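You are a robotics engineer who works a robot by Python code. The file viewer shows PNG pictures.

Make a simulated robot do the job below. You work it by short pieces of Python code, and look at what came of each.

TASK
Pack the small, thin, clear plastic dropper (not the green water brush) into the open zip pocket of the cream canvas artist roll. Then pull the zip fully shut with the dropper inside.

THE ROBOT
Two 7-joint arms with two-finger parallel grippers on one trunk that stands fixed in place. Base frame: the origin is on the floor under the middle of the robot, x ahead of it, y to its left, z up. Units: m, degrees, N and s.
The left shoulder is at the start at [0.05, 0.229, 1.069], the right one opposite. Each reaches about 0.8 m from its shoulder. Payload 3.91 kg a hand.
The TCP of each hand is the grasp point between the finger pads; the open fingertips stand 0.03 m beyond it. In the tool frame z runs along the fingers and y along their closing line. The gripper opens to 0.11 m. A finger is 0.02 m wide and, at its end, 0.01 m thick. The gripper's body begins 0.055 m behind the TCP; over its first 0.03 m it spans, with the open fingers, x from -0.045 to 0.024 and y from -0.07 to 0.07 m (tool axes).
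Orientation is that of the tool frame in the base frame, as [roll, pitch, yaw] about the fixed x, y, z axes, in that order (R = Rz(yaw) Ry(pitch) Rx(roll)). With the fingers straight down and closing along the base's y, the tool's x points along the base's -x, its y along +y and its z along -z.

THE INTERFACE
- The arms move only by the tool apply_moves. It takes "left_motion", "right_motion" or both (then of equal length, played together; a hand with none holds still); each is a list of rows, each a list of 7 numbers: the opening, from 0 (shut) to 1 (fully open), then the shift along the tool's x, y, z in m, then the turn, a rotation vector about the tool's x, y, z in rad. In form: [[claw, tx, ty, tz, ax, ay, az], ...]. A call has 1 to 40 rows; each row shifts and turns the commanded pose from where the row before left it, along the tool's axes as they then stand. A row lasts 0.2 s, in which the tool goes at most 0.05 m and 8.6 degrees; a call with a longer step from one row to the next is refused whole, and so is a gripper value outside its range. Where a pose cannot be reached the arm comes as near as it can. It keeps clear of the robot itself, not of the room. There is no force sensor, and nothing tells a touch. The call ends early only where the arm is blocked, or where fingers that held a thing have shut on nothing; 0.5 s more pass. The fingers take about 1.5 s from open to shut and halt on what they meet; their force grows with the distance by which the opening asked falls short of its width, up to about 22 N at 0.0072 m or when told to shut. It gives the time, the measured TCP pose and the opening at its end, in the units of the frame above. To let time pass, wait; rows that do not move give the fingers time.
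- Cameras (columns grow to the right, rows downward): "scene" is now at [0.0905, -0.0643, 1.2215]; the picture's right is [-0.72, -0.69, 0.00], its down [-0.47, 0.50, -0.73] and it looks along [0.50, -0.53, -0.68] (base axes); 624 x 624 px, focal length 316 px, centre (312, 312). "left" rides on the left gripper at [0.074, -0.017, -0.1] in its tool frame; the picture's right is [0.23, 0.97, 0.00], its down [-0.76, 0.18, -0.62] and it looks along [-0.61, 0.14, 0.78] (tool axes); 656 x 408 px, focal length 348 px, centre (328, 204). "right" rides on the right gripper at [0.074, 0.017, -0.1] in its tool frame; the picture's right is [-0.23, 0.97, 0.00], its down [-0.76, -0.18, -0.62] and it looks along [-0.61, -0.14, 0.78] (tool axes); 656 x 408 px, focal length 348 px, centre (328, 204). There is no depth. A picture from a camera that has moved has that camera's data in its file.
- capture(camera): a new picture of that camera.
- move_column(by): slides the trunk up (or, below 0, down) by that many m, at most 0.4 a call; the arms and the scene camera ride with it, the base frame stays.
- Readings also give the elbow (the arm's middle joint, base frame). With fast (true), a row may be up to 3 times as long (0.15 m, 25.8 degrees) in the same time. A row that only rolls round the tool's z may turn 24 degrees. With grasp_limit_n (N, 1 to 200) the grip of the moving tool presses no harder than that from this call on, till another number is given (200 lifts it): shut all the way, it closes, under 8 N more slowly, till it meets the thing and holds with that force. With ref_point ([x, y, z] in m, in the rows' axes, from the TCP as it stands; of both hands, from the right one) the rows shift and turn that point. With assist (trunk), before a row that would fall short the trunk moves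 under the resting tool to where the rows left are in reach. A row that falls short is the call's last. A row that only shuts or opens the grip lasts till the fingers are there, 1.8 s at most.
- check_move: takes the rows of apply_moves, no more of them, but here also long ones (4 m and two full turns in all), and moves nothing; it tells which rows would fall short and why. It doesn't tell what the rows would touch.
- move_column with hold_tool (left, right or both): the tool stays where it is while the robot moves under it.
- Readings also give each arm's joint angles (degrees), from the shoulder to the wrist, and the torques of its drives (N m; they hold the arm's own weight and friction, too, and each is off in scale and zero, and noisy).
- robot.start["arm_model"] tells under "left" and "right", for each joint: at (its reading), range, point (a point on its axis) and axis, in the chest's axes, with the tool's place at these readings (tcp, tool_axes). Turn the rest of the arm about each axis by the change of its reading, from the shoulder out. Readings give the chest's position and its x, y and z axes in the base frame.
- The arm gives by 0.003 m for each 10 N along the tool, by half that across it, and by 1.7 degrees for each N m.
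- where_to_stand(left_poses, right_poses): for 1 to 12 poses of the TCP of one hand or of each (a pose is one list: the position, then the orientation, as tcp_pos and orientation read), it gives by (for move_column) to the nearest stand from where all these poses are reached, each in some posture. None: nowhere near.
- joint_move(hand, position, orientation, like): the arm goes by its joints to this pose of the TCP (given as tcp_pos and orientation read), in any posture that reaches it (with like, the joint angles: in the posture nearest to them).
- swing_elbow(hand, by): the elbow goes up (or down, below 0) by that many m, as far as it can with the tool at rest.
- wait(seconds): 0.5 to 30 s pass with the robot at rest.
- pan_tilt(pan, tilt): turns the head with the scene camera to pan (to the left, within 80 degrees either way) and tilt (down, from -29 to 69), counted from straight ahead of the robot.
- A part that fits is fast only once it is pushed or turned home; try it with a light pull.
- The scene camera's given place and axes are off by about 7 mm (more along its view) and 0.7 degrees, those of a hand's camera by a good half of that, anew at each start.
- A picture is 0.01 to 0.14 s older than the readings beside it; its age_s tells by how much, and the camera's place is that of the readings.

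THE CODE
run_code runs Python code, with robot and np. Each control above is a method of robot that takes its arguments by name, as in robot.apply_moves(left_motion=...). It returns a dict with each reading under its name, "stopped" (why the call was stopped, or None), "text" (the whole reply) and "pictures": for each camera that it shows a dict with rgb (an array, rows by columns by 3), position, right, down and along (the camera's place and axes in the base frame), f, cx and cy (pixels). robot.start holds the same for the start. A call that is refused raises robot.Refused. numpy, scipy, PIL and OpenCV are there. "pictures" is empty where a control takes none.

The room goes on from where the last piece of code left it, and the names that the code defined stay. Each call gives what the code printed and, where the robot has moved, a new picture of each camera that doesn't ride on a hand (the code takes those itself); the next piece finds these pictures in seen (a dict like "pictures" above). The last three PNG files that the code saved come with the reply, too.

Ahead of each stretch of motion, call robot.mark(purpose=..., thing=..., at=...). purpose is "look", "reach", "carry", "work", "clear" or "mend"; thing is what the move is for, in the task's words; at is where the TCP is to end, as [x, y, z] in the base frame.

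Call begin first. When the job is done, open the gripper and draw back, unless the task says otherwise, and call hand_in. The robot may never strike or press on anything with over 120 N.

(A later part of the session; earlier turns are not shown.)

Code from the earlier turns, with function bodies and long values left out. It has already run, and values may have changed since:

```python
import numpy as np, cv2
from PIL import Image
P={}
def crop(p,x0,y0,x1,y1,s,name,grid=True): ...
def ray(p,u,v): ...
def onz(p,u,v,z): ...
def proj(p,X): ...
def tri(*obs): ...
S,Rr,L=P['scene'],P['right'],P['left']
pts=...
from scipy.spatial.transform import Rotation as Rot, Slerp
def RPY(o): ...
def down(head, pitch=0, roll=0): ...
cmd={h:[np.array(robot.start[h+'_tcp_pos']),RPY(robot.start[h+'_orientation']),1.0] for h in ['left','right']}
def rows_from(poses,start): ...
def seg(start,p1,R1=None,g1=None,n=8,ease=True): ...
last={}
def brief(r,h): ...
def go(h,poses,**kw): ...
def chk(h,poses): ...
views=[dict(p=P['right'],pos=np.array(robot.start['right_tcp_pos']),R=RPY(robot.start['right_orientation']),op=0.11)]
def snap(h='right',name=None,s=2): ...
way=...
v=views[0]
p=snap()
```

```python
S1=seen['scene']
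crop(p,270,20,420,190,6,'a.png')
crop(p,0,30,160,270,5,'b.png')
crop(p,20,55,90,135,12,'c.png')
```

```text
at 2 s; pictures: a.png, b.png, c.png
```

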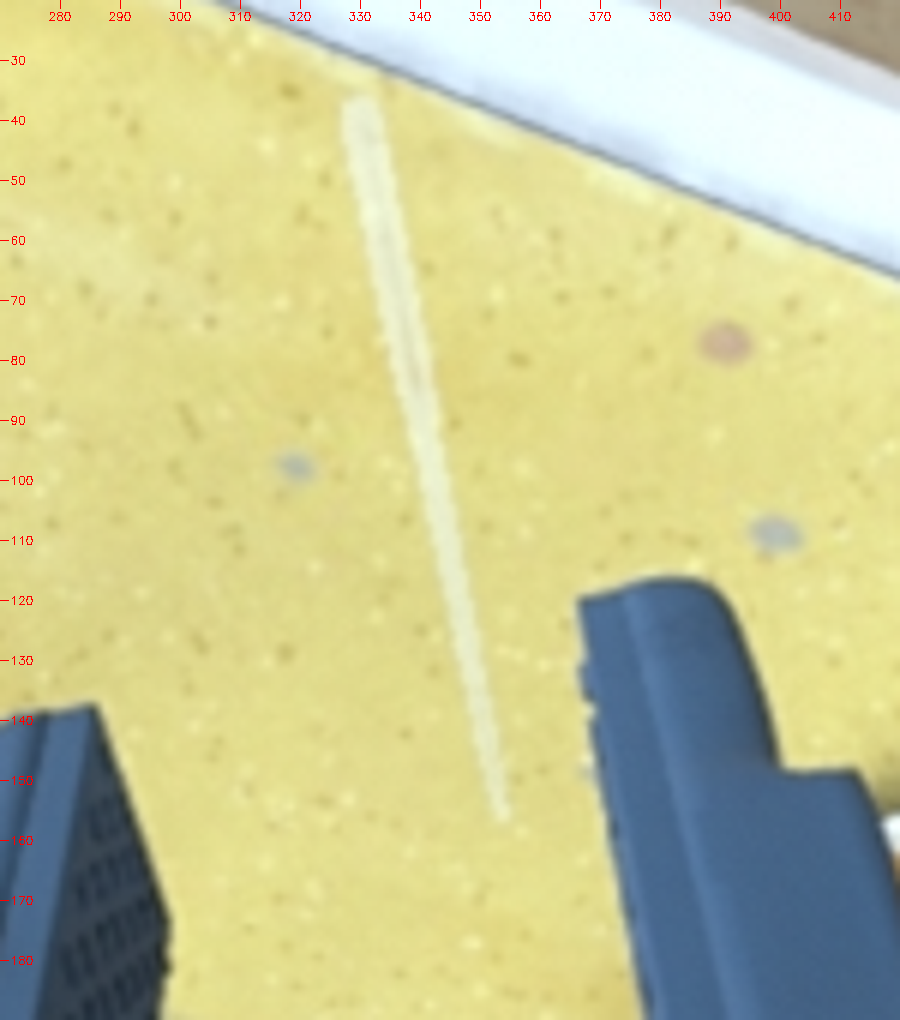

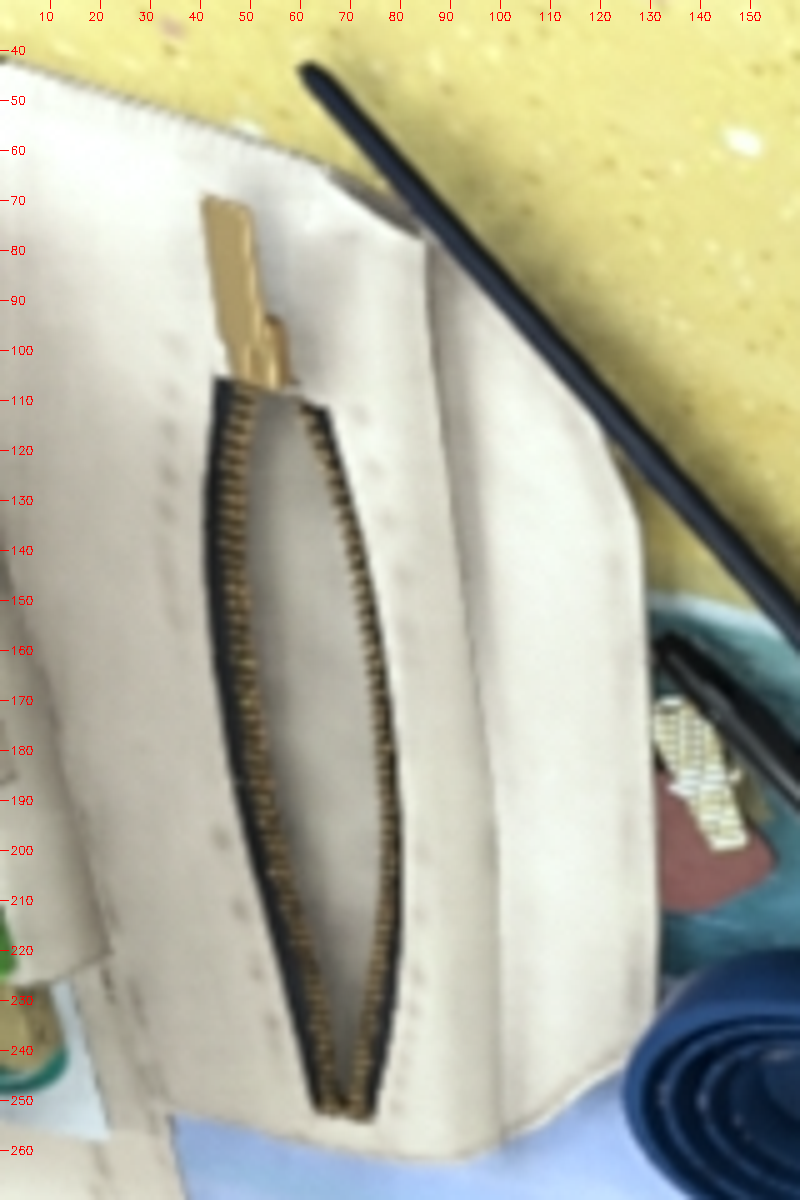

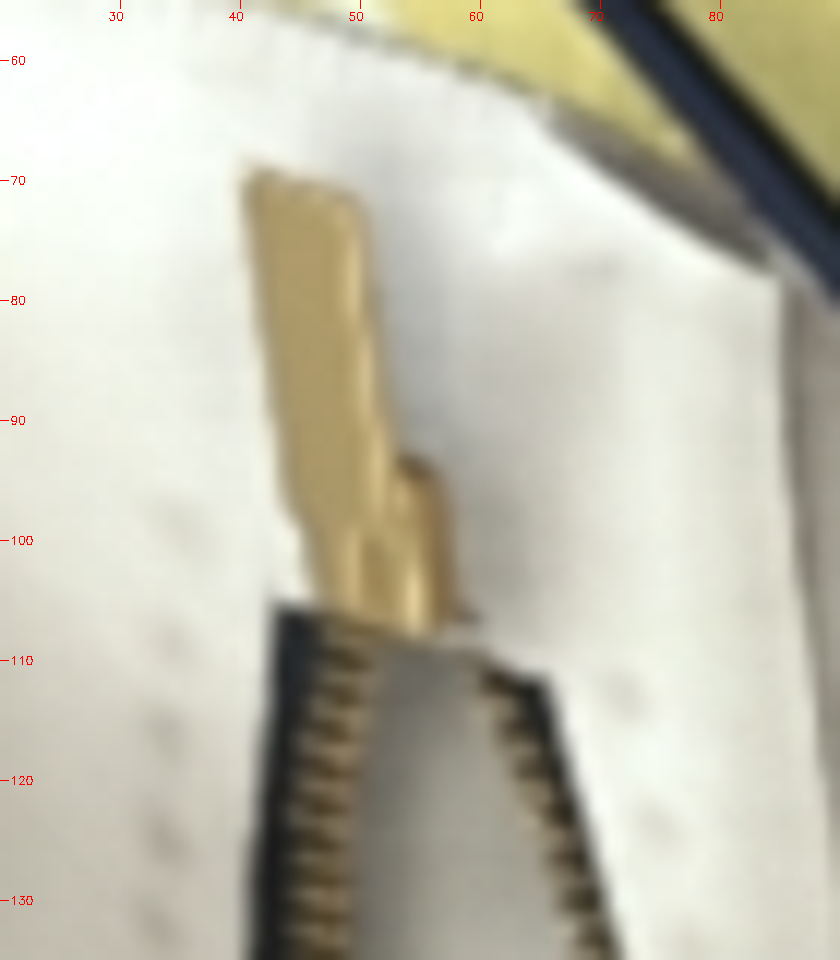

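```python
from scipy.optimize import least_squares
def cen(p,u,v,r=6):
    a=p['rgb'].astype(float)
    for _ in range(3):
        x0,y0=int(round(u-r)),int(round(v-r)); w=a[max(y0,0):y0+2*r,max(x0,0):x0+2*r]
        f=w[...,2]-w[...,1]
        bg=np.median(np.r_[f[0],f[-1],f[:,0],f[:,-1]]); f=f-bg; f=np.clip(f-0.35*f.max(),0,None)
        Y,X=np.mgrid[:f.shape[0],:f.shape[1]]; u=(f*X).sum()/f.sum()+max(x0,0)+.5; v=(f*Y).sum()/f.sum()+max(y0,0)+.5
    return u,v
D0=[((463.5,178.5),(391,77)),((462,193.8),(399.3,108.8)),((422.7,181.5),(319.3,97.7)),((382.3,185.5),(252.7,119.3)),((346,164.5),(173,90)),((342,148),(148.5,58.3)),((364.3,148.5),(187,49)),((340.8,133),(129.5,26.5)),((392.5,143),(229.7,28)),((479.8,192.3),(431.5,100)),((286.8,127.3),(34,35.5))]
dots=[{0:cen(views[0]['p'],*a,r=5),1:cen(views[1]['p'],*b,r=8)} for a,b in D0]
def nominal(v):
    p=v['p']; M=np.c_[p['right'],p['down'],p['along']]
    return v['R'].inv().apply(p['position']-v['pos']), v['R'].inv()*Rot.from_matrix(M)
for v in views: print(nominal(v)[0],nominal(v)[1].as_rotvec())
c0,Rc0=nominal(views[1])
fing=[((1,-0.055),(202.8,155.2)),((-1,-0.055),(221.2,189.2)),((1,0.055),(461.3,99.2)),((-1,0.055),(461.2,141.5)),((1,-0.0165),(286,137.2)),((-1,-0.0165),(298.8,173.6)),((1,0.0165),(366,119.5))]
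def toolpose(v):
    p=v['p']; R=Rot.from_matrix(np.c_[p['right'],p['down'],p['along']])*Rc0.inv(); return p['position']-R.apply(c0),R
def pj(c,Rc,Xt):
    d=Rc.inv().apply(Xt-c); return np.array([328+347.7*d[0]/d[2],204+347.7*d[1]/d[2]])
cal={}
def fit():
    nv=len(views)
    def res(x):
        c=c0+x[:3]; Rc=Rc0*Rot.from_rotvec(x[3:6]); z=x[6]; hw=x[7]; tz=x[8]
        r=list(x[:3]/0.003)+list(x[3:6]/0.006)+[(hw-0.01)/0.001,(tz-0.03)/0.0004]
        for (s,y),uv in fing: r+=list((pj(c,Rc,np.array([s*hw,y,tz]))-uv)/0.5)
        e=x[9:9+6*nv].reshape(nv,6); r+=list((e[:,:3]/0.0004).ravel())+list((e[:,3:]/0.0012).ravel())
        XY=x[9+6*nv:].reshape(-1,2)
        T=[toolpose(v) for v in views]; T=[(t+e[i,:3],(R*Rot.from_rotvec(e[i,3:])).inv()) for i,(t,R) in enumerate(T)]
        for d,xy in zip(dots,XY):
            for i,uv in d.items(): r+=list((pj(c,Rc,T[i][1].apply(np.r_[xy,z]-T[i][0]))-uv)/0.3)
        return np.array(r)
    x0=np.r_[np.zeros(6),0.758,0.01,0.03,np.zeros(6*nv),np.concatenate([onz(views[min(d)]['p'],*d[min(d)],0.758)[:2] for d in dots])]
    s=least_squares(res,x0,x_scale=0.001); sd=np.sqrt(np.diag(np.linalg.inv(s.jac.T@s.jac)))
    print('cost',s.cost,len(s.fun),'\nx',s.x[:9],'\nsd',sd[:9]); print(s.x[9:9+6*nv].reshape(nv,6))
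    cal.update(c=c0+s.x[:3],Rc=Rc0*Rot.from_rotvec(s.x[3:6]),z=s.x[6],e=s.x[9:9+6*nv].reshape(nv,6),XY=s.x[9+6*nv:].reshape(-1,2))
def V(i):
    i=i%len(views); v=views[i]; t,R=toolpose(v)
    if i<len(cal['e']): t=t+cal['e'][i,:3]; R=R*Rot.from_rotvec(cal['e'][i,3:])
    M=(R*cal['Rc']).as_matrix(); q=dict(v['p']); q.update(position=t+R.apply(cal['c']),right=M[:,0],down=M[:,1],along=M[:,2]); return q
fit()
for k,a,b in [('thick',(441.3,155.5),(329.8,36)),('thin',(428.7,213),(354,157)),('tabtip',(288,146.3),(45,70)),('slider front',(278,163.5),(51.5,107.5)),('zl',(282,166),(65.6,111.3)),('zr',(272.3,160.7),(42.8,105.2)),('farL',(230,241.7),(74.8,254)),('farR',(223.8,240),(62.8,252.5)),('brush',(303.5,135.3),(61,42.8))]:
    print(k,*tri((V(0),*a),(V(1),*b)))
```

```text
[ 0.0746  0.0179 -0.0996] [-0.4796 -0.6015  1.724 ]
[ 0.0744  0.018  -0.0997] [-0.4763 -0.6023  1.7243]
cost 11.697063502086975 78 
x [-0.001  -0.0019 -0.0021 -0.0055  0.0016  0.0023  0.7513  0.0095  0.03  ] 
sd [0.0004 0.0004 0.0005 0.003  0.0022 0.0017 0.0011 0.0001 0.0004]
[[ 0.0001 -0.      0.0001  0.0001 -0.0001 -0.    ]
 [-0.0001  0.     -0.0001 -0.0002 -0.      0.0002]]
thick [ 0.4194 -0.2857  0.7518] [np.float64(0.00025053263834560514), np.float64(0.0002505326383456502)]
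thin [ 0.5034 -0.304   0.7519] [np.float64(0.0001242448288193559), np.float64(0.00012424482881936852)]
tabtip [ 0.3626 -0.45    0.7615] [np.float64(8.678581918090677e-06), np.float64(8.678581918065438e-06)]
slider front [ 0.3811 -0.4675  0.7612] [np.float64(0.0001583730571835286), np.float64(0.00015837305718347595)]
zl [ 0.3872 -0.465   0.7575] [np.float64(0.00044078087853638415), np.float64(0.0004407808785363267)]
zr [ 0.3777 -0.4734  0.7587] [np.float64(2.7147786827764984e-05), np.float64(2.714778682763083e-05)]
farL [ 0.488  -0.5722  0.7575] [np.float64(0.00015084314176266918), np.float64(0.00015084314176286304)]
farR [ 0.4812 -0.5778  0.7595] [np.float64(2.5519918195042382e-05), np.float64(2.551991819496986e-05)]
brush [ 0.3555 -0.4306  0.7581] [np.float64(1.8055321281046278e-05), np.float64(1.8055321280919877e-05)]
at 2 s; pictures: none, as the robot has not moved
```

```python
A=onz(V(1),329.8,36,0.7533);B=onz(V(1),354,157,0.7527);print(A,B,np.degrees(np.arctan2(*(B-A)[[1,0]])))
G=A+(B-A)*0.38;print(G)
go('right',seg(cmd['right'],[G[0],G[1],0.805],down(-12.3),0.18,n=5))
p=snap()
```

```text
[ 0.4192 -0.2858  0.7533] [ 0.503  -0.3039  0.7527] -12.25256026542424
[ 0.4511 -0.2927  0.7531]
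right t 3.7 stopped None pos [0.4514, -0.2918, 0.8049] ori [-179.9, -0.2, 168.0] open 0.0194 
 q [-62.1, 133.0, 37.1, 102.5, -75.8, 56.3, -125.7] 
 tq [17.76, 3.56, 6.32, -2.41, -0.13, -0.09, 0.08] elbow [0.2544, -0.4448, 1.1569] chest [-0.0007, -0.0007, 1.0691]
 cmd [ 0.4511 -0.2927  0.805 ] [180.    0.  167.7]
view 2
at 4 s; pictures: scene, right.png
```

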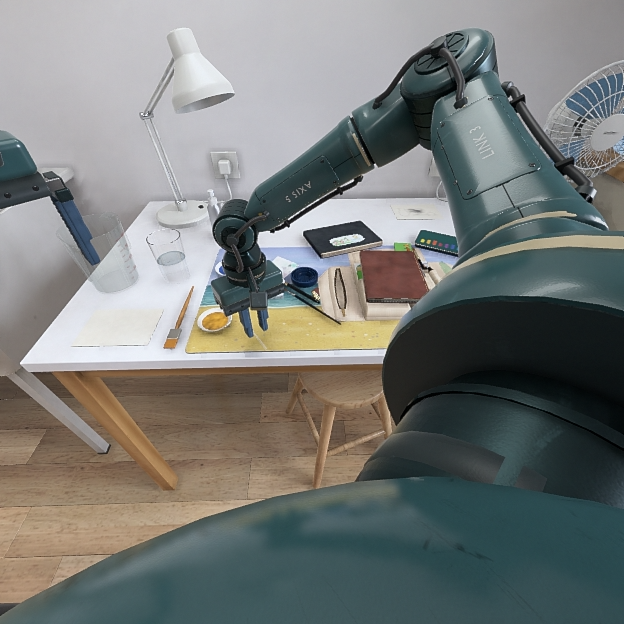

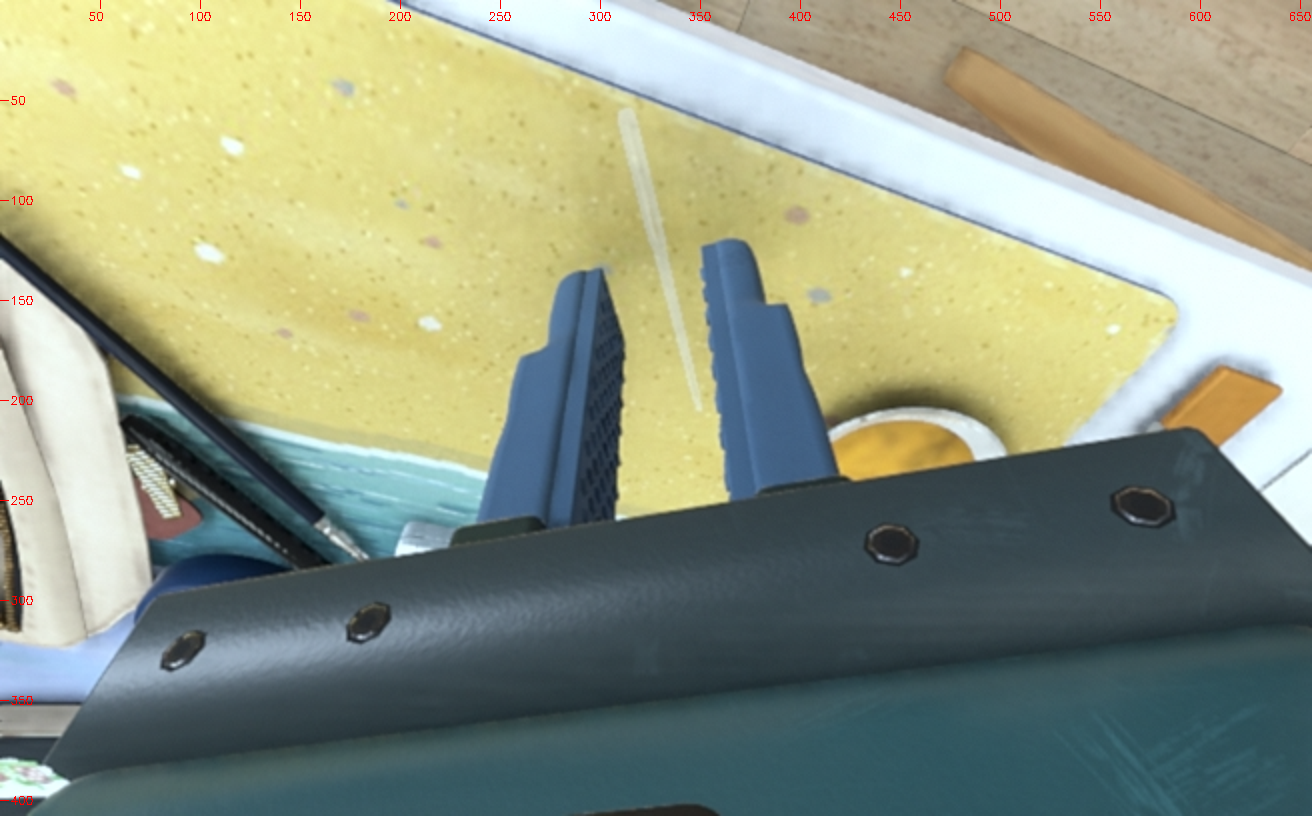

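```python
def adddots(i,skip=(),r=10):
    q=V(i)
    for k,(d,xy) in enumerate(zip(dots,cal['XY'])):
        if k in skip: continue
        uv=proj(q,np.r_[xy,cal['z']])
        if 10<uv[0]<646 and 10<uv[1]<230:
            c=cen(views[i]['p'],*uv,r=r); print(k,uv,np.array(c)-uv)
            if np.linalg.norm(c-uv)<4: d[i]=c
adddots(2,skip=(2,))
for a,b in [((509.7,123.3),(556.5,164.5)),((226,116),(179.3,158)),((197,123),(142.3,166.7)),((256.5,86.7),(216.7,121.3))]:
    dots.append({1:cen(views[1]['p'],*a,r=6),2:cen(views[2]['p'],*b,r=8)})
fit()
crop(p,270,40,400,220,6,'a.png')
print(tri((V(0),441.3,155.5),(V(1),329.8,36),(V(2),312.7,54.5)),tri((V(0),428.7,213),(V(1),354,157),(V(2),349.7,205)))
```

```text
0 [398.0137 105.5527] [0.8688 2.2682]
1 [408.7162 145.8804] [0.8715 1.9648]
3 [213.8893 159.7788] [1.3034 2.0647]
4 [102.881 124.2  ] [1.4775 2.2791]
5 [63.8968 83.4453] [1.9411 2.6455]
6 [114.3023  70.429 ] [1.8448 2.6544]
7 [29.6239 40.7656] [2.0517 3.162 ]
8 [170.6845  41.1853] [1.7491 2.7989]
9 [452.1263 134.1896] [0.6852 2.0162]
cost 13.987484706445445 118 
x [-0.0007 -0.0019 -0.0019 -0.0079  0.0017  0.0027  0.7511  0.0095  0.03  ] 
sd [0.0003 0.0003 0.0005 0.0024 0.0019 0.0017 0.0008 0.0001 0.0004]
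[[ 0.0001 -0.0001  0.      0.0003 -0.     -0.0001]
 [ 0.0004  0.0001  0.0001 -0.0002 -0.0005 -0.0001]
 [-0.0005 -0.     -0.0001 -0.0003  0.0002  0.0004]]
(array([ 0.4202, -0.2858,  0.7517]), [np.float64(0.0003958884179933215), np.float64(9.443500753889322e-05), np.float64(0.00030808732753508675)]) (array([ 0.5041, -0.3041,  0.7519]), [np.float64(9.144592506424138e-05), np.float64(0.0002385325356091878), np.float64(0.0002610799471505631)])
at 4 s; pictures: a.png
```

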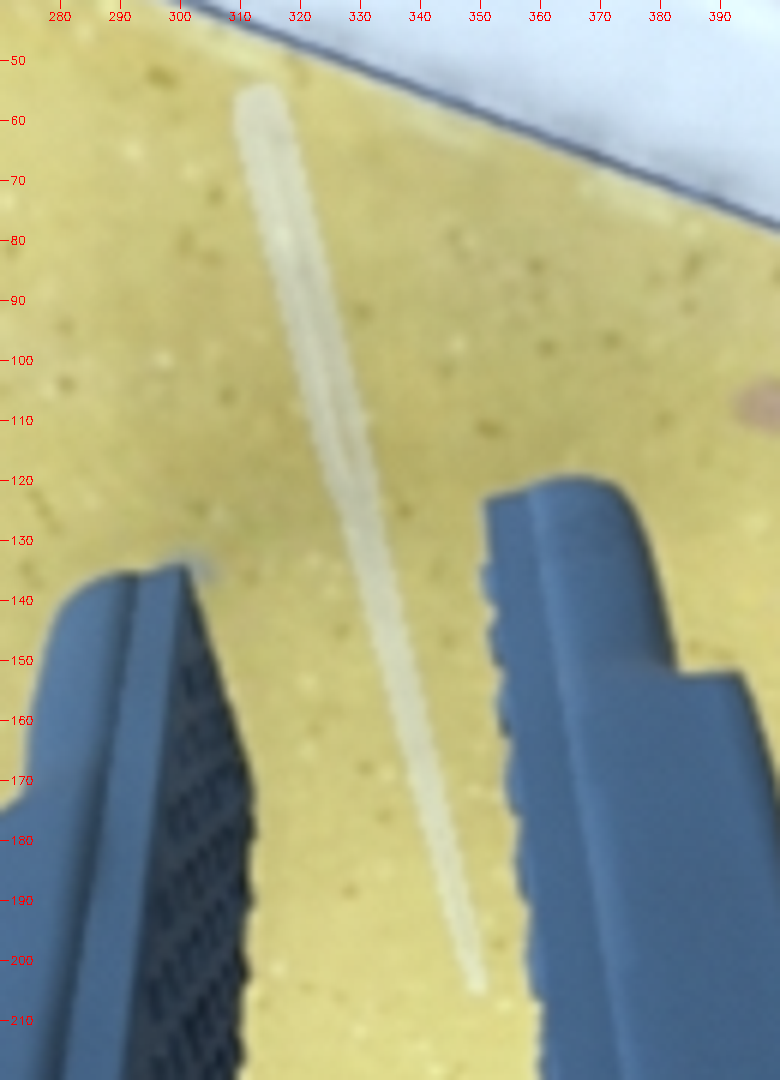

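```python
A=onz(V(2),312.7,54.5,0.753);B=onz(V(2),349.7,205,0.7523);print(A,B,np.degrees(np.arctan2(*(B-A)[[1,0]])))
G=A+(B-A)*0.35;print(G)
ps=seg(cmd['right'],[G[0],G[1]-0.0005,0.7813],down(-12.4),0.14,n=4)
ps.append([ps[-1][0],ps[-1][1],0.0])
go('right',ps,grasp_limit_n=10)
p=snap()
crop(p,260,50,400,240,6,'a.png')
```

```text
[ 0.4202 -0.2859  0.753 ] [ 0.5035 -0.304   0.7523] -12.302497367728474
[ 0.4493 -0.2922  0.7528]
right t 6.1 stopped None pos [0.449, -0.292, 0.7824] ori [-180.0, 0.2, 167.5] open 0.0034 
 q [-64.9, 133.9, 36.1, 101.9, -77.6, 53.0, -124.1] 
 tq [16.2, 4.08, 5.84, -2.37, -0.03, -0.08, -0.01] elbow [0.2602, -0.4451, 1.1497] chest [-0.0009, -0.0006, 1.0691]
 cmd [ 0.4493 -0.2927  0.7813] [180.    0.  167.6]
view 3
at 6 s; pictures: scene, right.png, a.png
```

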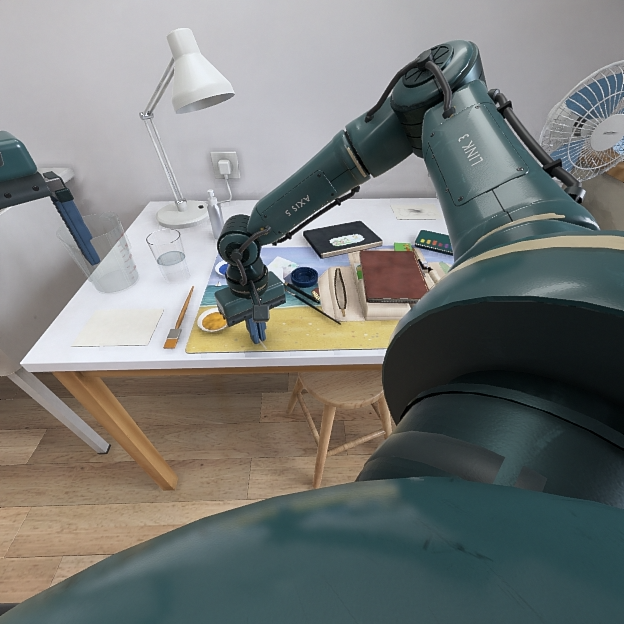

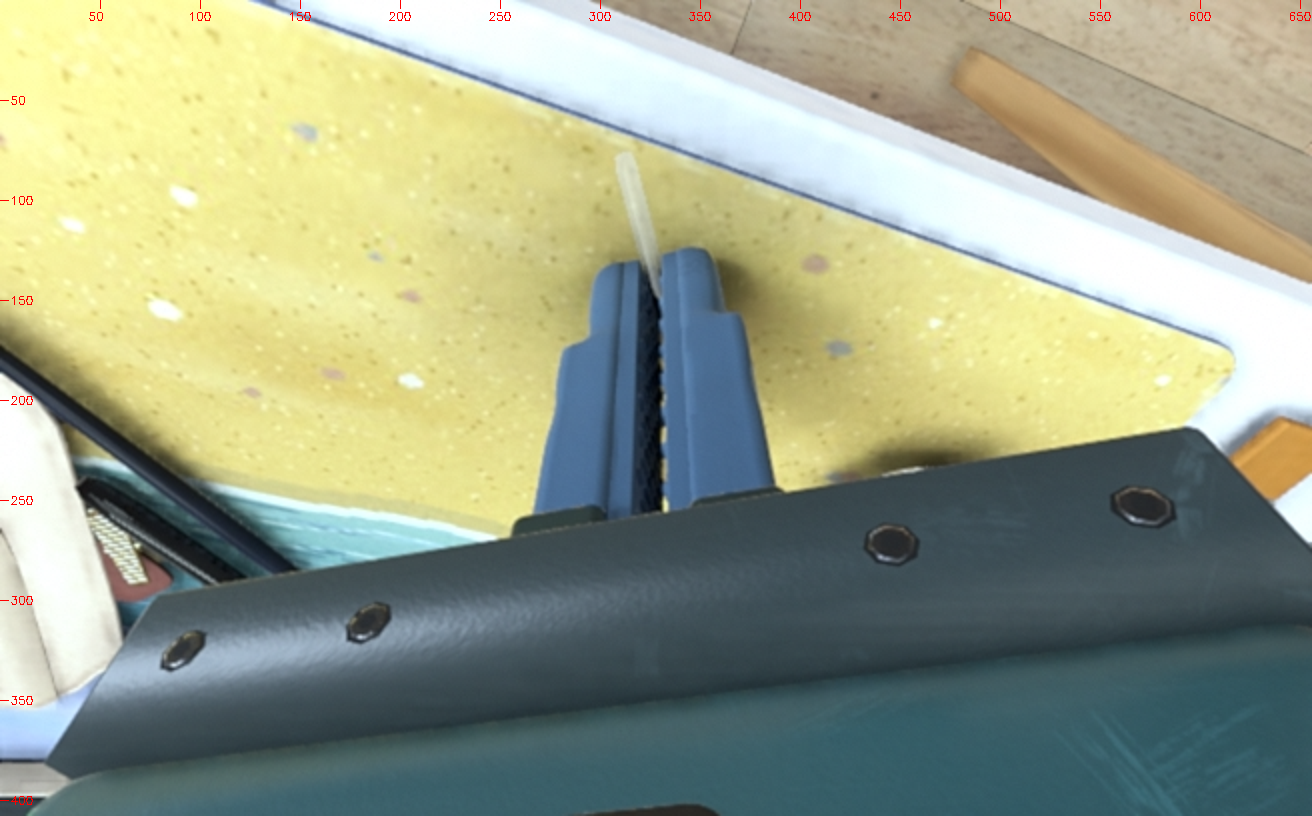

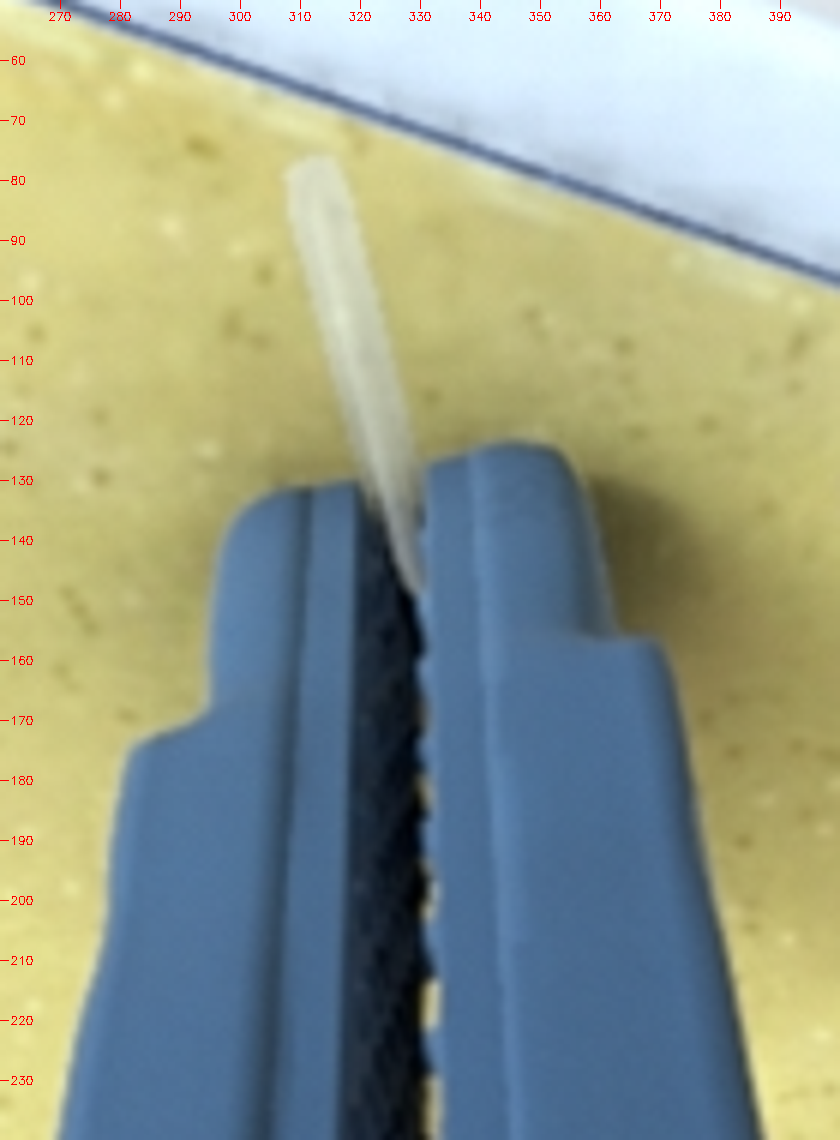

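```python
def bez(start,ctrl,R1=None,g1=None,n=10):
    p,R,g=start; R1=R if R1 is None else R1; g1=g if g1 is None else g1
    C=np.array([p]+[np.array(c,float) for c in ctrl]); 
    def f(t):
        Q=C.copy()
        while len(Q)>1: Q=Q[:-1]*(1-t)+Q[1:]*t
        return Q[0]
    T=np.linspace(0,1,200); X=np.array([f(t) for t in T]); Ls=np.r_[0,np.cumsum(np.linalg.norm(np.diff(X,axis=0),axis=1))]
    rv=(R.inv()*R1).as_rotvec(); out=[]
    for i in range(1,n+1):
        t=i/n; s=0.3*t+0.7*(3*t*t-2*t**3); sr=3*t*t-2*t**3
        out.append([f(np.interp(s*Ls[-1],Ls,T)),R*Rot.from_rotvec(rv*sr),g+(g1-g)*t])
    return out
robot.mark(purpose='carry',thing='clear plastic dropper',at=[0.424,-0.512,0.789])
c=cmd['right'][0]
go('right',bez(cmd['right'],[c+[0,0,0.07],[0.435,-0.40,0.85],[0.424,-0.512,0.85],[0.424,-0.512,0.815]],down(-46),n=12))
p=snap()
crop(p,220,0,440,270,4,'a.png')
```

```text
right t 9.0 stopped None pos [0.423, -0.5114, 0.8153] ori [-180.0, 0.0, 134.1] open 0.0034 
 q [-49.6, 110.4, 24.0, 86.2, -73.4, 64.3, -129.1] 
 tq [14.23, 8.3, 6.72, -3.72, -0.06, -0.04, -0.07] elbow [0.1485, -0.5166, 1.1336] chest [-0.0007, -0.0007, 1.0691]
 cmd [ 0.424 -0.512  0.815] [180.  -0. 134.]
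view 4
at 9 s; pictures: scene, right.png, a.png
```

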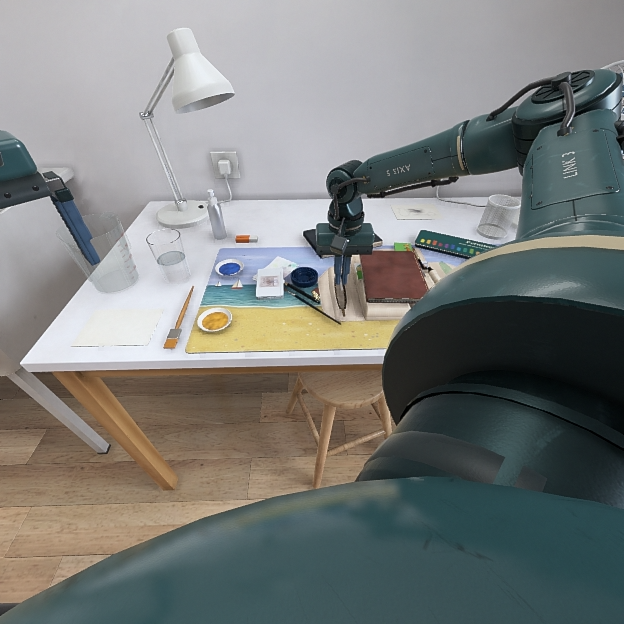

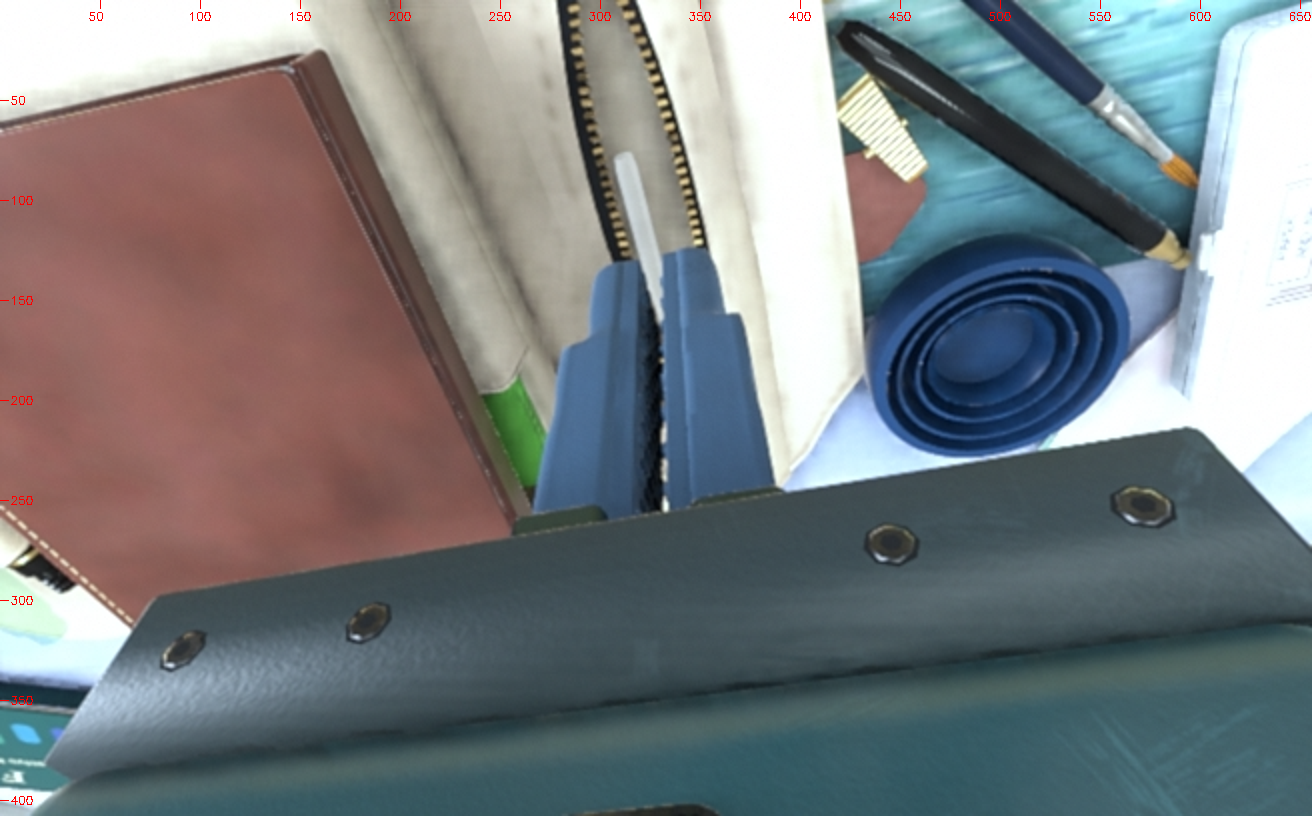

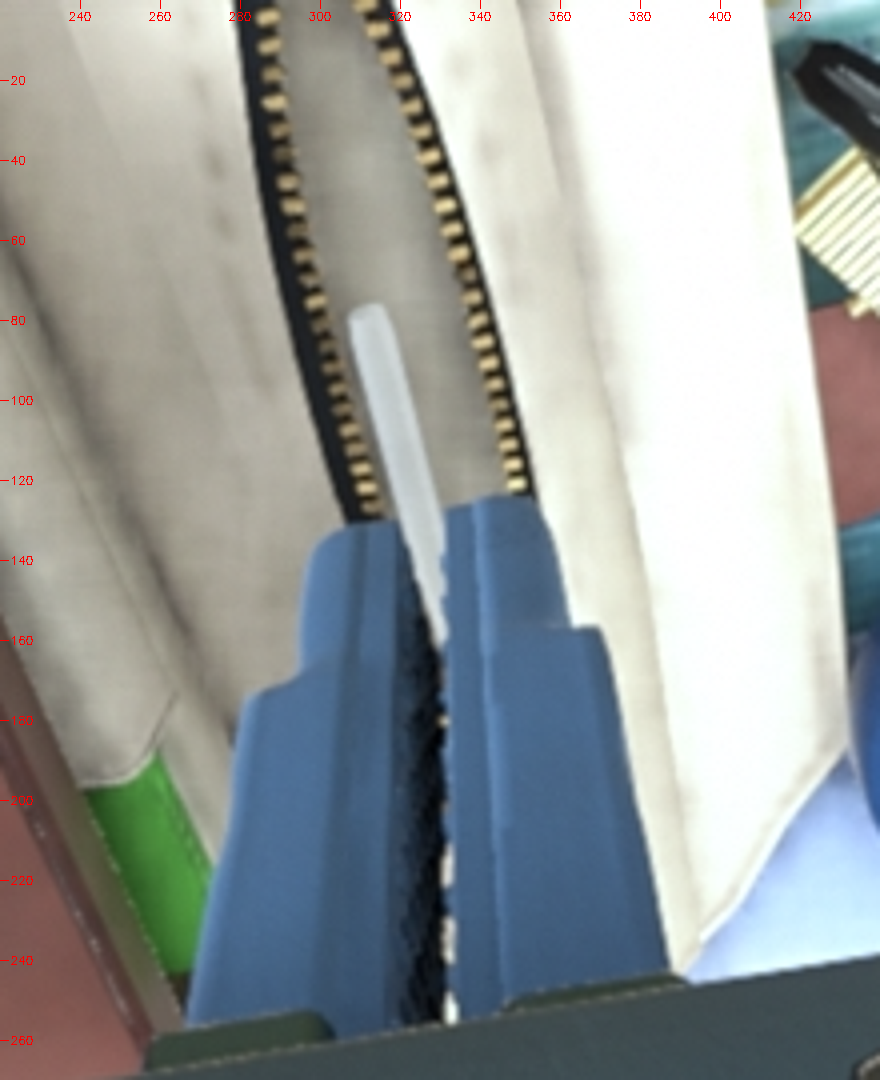

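```python
adddots(3,skip=(2,),r=12)
fing+= [((1,-0.0099),(301,133.8)),((-1,-0.0099),(312.6,170.5)),((1,0.0099),(350.3,123))]
fit()
for k,a,b in [('tabtip',(288,146.3),(45,70)),('slider front',(278,163.5),(51.5,107.5)),('zl',(282,166),(65.6,111.3)),('zr',(272.3,160.7),(42.8,105.2)),('farL',(230,241.7),(74.8,254)),('farR',(223.8,240),(62.8,252.5))]:
    print(k,*tri((V(0),*a),(V(1),*b)))
O=np.array([0.3825,-0.4692,0]);hd=np.radians(-46);U=np.array([np.cos(hd),np.sin(hd),0]);W=np.array([-np.sin(hd),np.cos(hd),0]);Z=np.array([0,0,1.])
def zf(X): X=np.array(X)-O; return np.array([X@U,X@W,X[2]])
def fz(s,w,z): return O+s*U+w*W+z*Z
def ortho(q,z,s0=-0.05,s1=0.18,w0=-0.035,w1=0.035,res=0.0002):
    s,w=np.meshgrid(np.arange(s0,s1,res),np.arange(w1,w0,-res))
    X=O+s[...,None]*U+w[...,None]*W+z*Z-q['position']; d=X@q['along']
    u=q['cx']+q['f']*(X@q['right'])/d-.5; v=q['cy']+q['f']*(X@q['down'])/d-.5
    a=cv2.remap(q['rgb'],u.astype('f4'),v.astype('f4'),cv2.INTER_CUBIC)
    for t in np.arange(np.ceil(s0*100),s1*100):
        x=int(round((t/100-s0)/res)); cv2.line(a,(x,0),(x,8),(255,0,0),1); cv2.putText(a,str(int(t*10)),(x-8,20),cv2.FONT_HERSHEY_SIMPLEX,0.38,(255,0,0),1)
        for ww in np.arange(np.ceil(w0*100),w1*100): cv2.circle(a,(x,int(round((w1-ww/100)/res))),1,(255,0,0) if ww==0 else (0,0,255),-1)
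    return a
Image.fromarray(np.vstack([ortho(V(i),0.7595) for i in (0,1,4)])).save('a.png')
```

```text
0 [407.8188 129.8352] [0.2156 2.424 ]
1 [419.1875 171.9456] [0.2113 2.1925]
3 [205.4102 188.1998] [0.2337 2.373 ]
4 [ 81.8246 152.287 ] [0.396  2.6783]
5 [ 36.3263 109.7771] [0.2705 2.7801]
6 [91.5725 95.3558] [0.3262 2.8826]
8 [153.1472  63.2666] [0.222  2.9798]
9 [467.2236 159.3588] [0.283  2.2034]
11 [580.9881 188.1481] [0.5413 2.0352]
12 [166.2933 184.6253] [0.3235 2.3997]
13 [125.9596 193.6836] [0.2955 2.411 ]
14 [205.6944 145.7127] [0.1565 2.5588]
cost 27.65278898804978 160 
x [-0.0006 -0.0018 -0.0016 -0.0097  0.0017  0.0023  0.7514  0.0095  0.03  ] 
sd [0.0003 0.0003 0.0005 0.0021 0.0017 0.0016 0.0007 0.0001 0.0004]
[[ 0.0001 -0.0001 -0.      0.0004 -0.     -0.0002]
 [ 0.0005  0.0001  0.0003 -0.0001 -0.0007 -0.0004]
 [-0.0002 -0.0001  0.0001 -0.0002  0.0001  0.0002]
 [-0.0005  0.0001 -0.0004 -0.0001  0.0003  0.0006]
 [ 0.      0.     -0.      0.      0.     -0.    ]]
tabtip [ 0.3638 -0.4503  0.7616] [np.float64(1.1264855089690428e-05), np.float64(1.126485508968898e-05)]
slider front [ 0.3823 -0.4678  0.7613] [np.float64(0.00013264417106631109), np.float64(0.00013264417106623882)]
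zl [ 0.3884 -0.4654  0.7576] [np.float64(0.0004144136411458864), np.float64(0.00041441364114597917)]
zr [ 0.3788 -0.4738  0.7589] [np.float64(1.3029531387606188e-06), np.float64(1.3029531386202305e-06)]
farL [ 0.4893 -0.5726  0.7583] [np.float64(0.00023136151875940536), np.float64(0.00023136151875936996)]
farR [ 0.4825 -0.5782  0.7602] [np.float64(0.0001065730984349591), np.float64(0.00010657309843512768)]
at 9 s; pictures: a.png
```

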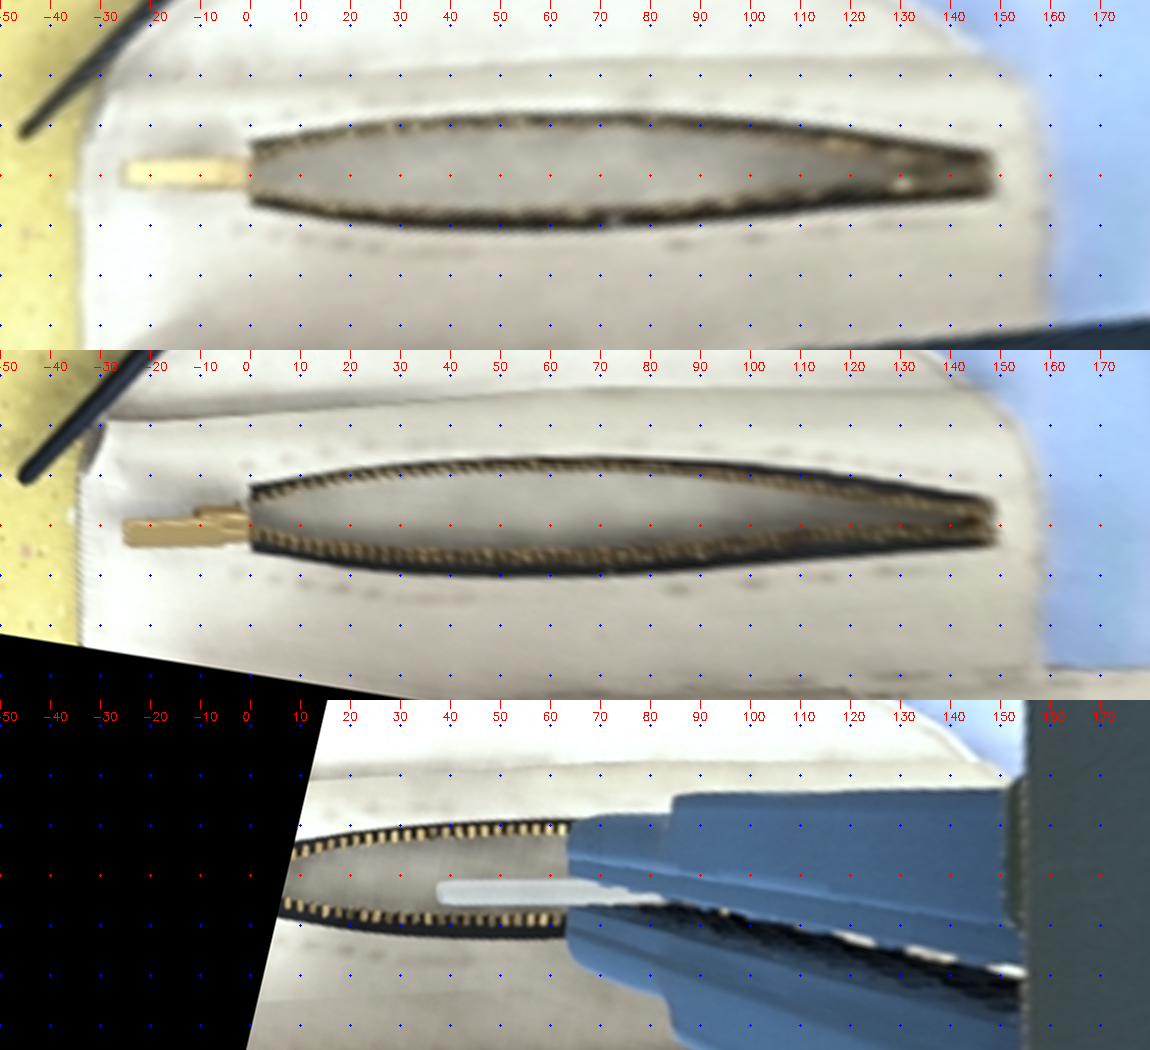

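```python
print(zf(last['r']['right_tcp_pos']),zf(cmd['right'][0]))
go('right',seg(cmd['right'],fz(0.055,0.0005,0.7895),down(-45.8),n=5))
print(zf(last['r']['right_tcp_pos']))
p=snap()
crop(p,220,0,440,270,4,'a.png')
```

```text
[ 0.0585 -0.0002  0.8153] [0.0596 0.0001 0.815 ]
right t 10.4 stopped None pos [0.421, -0.5074, 0.7897] ori [180.0, -0.1, 134.2] open 0.0034 
 q [-53.8, 111.4, 23.7, 86.2, -73.2, 59.8, -128.6] 
 tq [13.99, 8.31, 6.77, -2.75, -0.1, -0.01, 0.06] elbow [0.1569, -0.5121, 1.1239] chest [-0.0007, -0.0007, 1.0691]
 cmd [ 0.4211 -0.5084  0.7895] [180.    0.  134.2]
[0.0542 0.0012 0.7897]
view 5
at 10 s; pictures: scene, right.png, a.png
```

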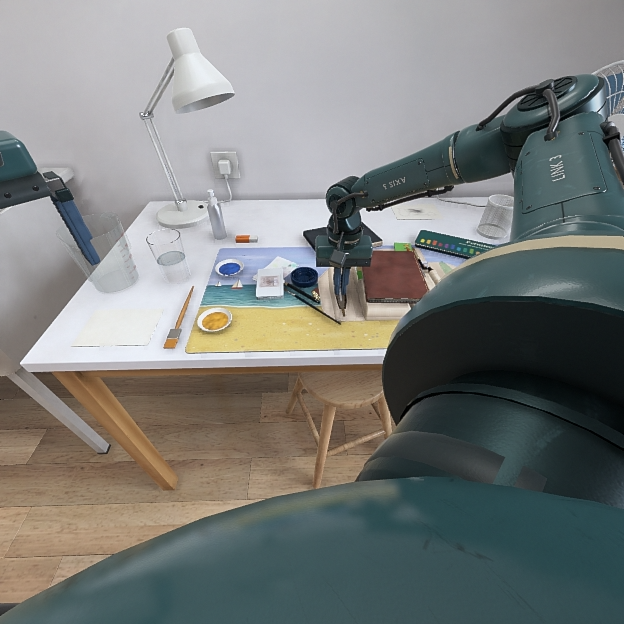

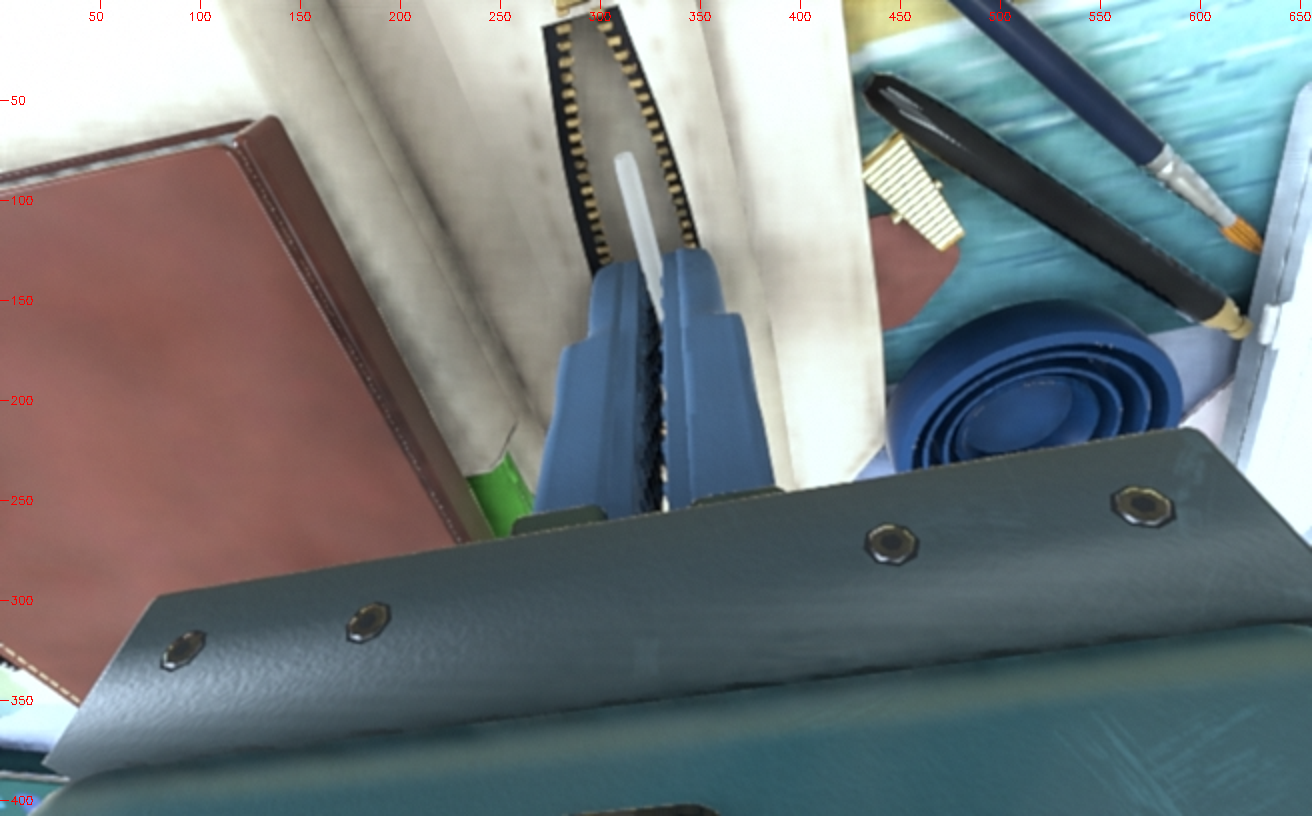

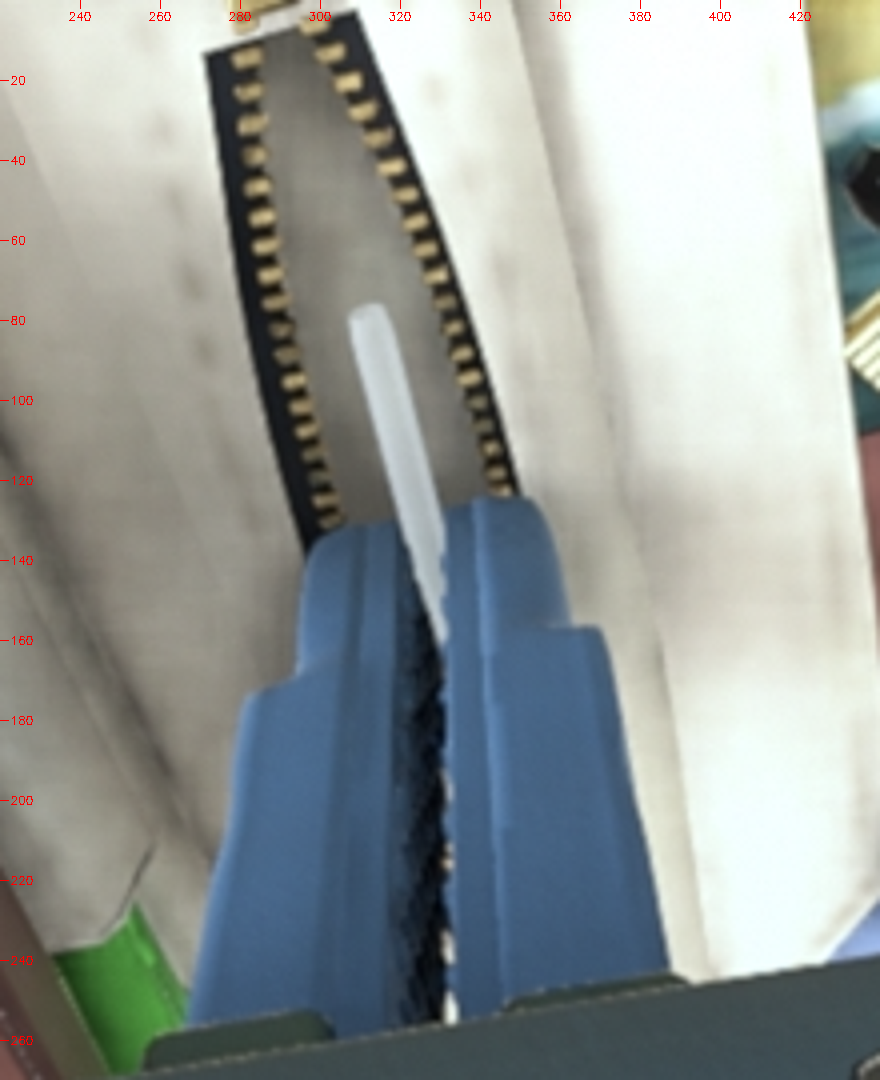

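```python
robot.mark(purpose='clear',thing='clear plastic dropper',at=[float(x) for x in cmd['right'][0]])
go('right',[[cmd['right'][0],cmd['right'][1],0.14]])
p=snap()
crop(p,220,0,440,270,4,'a.png')
Image.fromarray(np.vstack([ortho(V(i),0.758) for i in (4,5,6)])).save('b.png')
```

```text
right t 11.0 stopped None pos [0.4209, -0.5074, 0.7896] ori [180.0, -0.1, 134.2] open 0.0152 
 q [-53.8, 111.4, 23.7, 86.2, -73.2, 59.8, -128.6] 
 tq [13.8, 8.27, 6.9, -3.13, -0.08, 0.02, 0.04] elbow [0.1569, -0.5121, 1.1239] chest [-0.0007, -0.0007, 1.0691]
 cmd [ 0.4211 -0.5084  0.7895] [180.    0.  134.2]
view 6
at 11 s; pictures: scene, right.png, a.png, b.png
```

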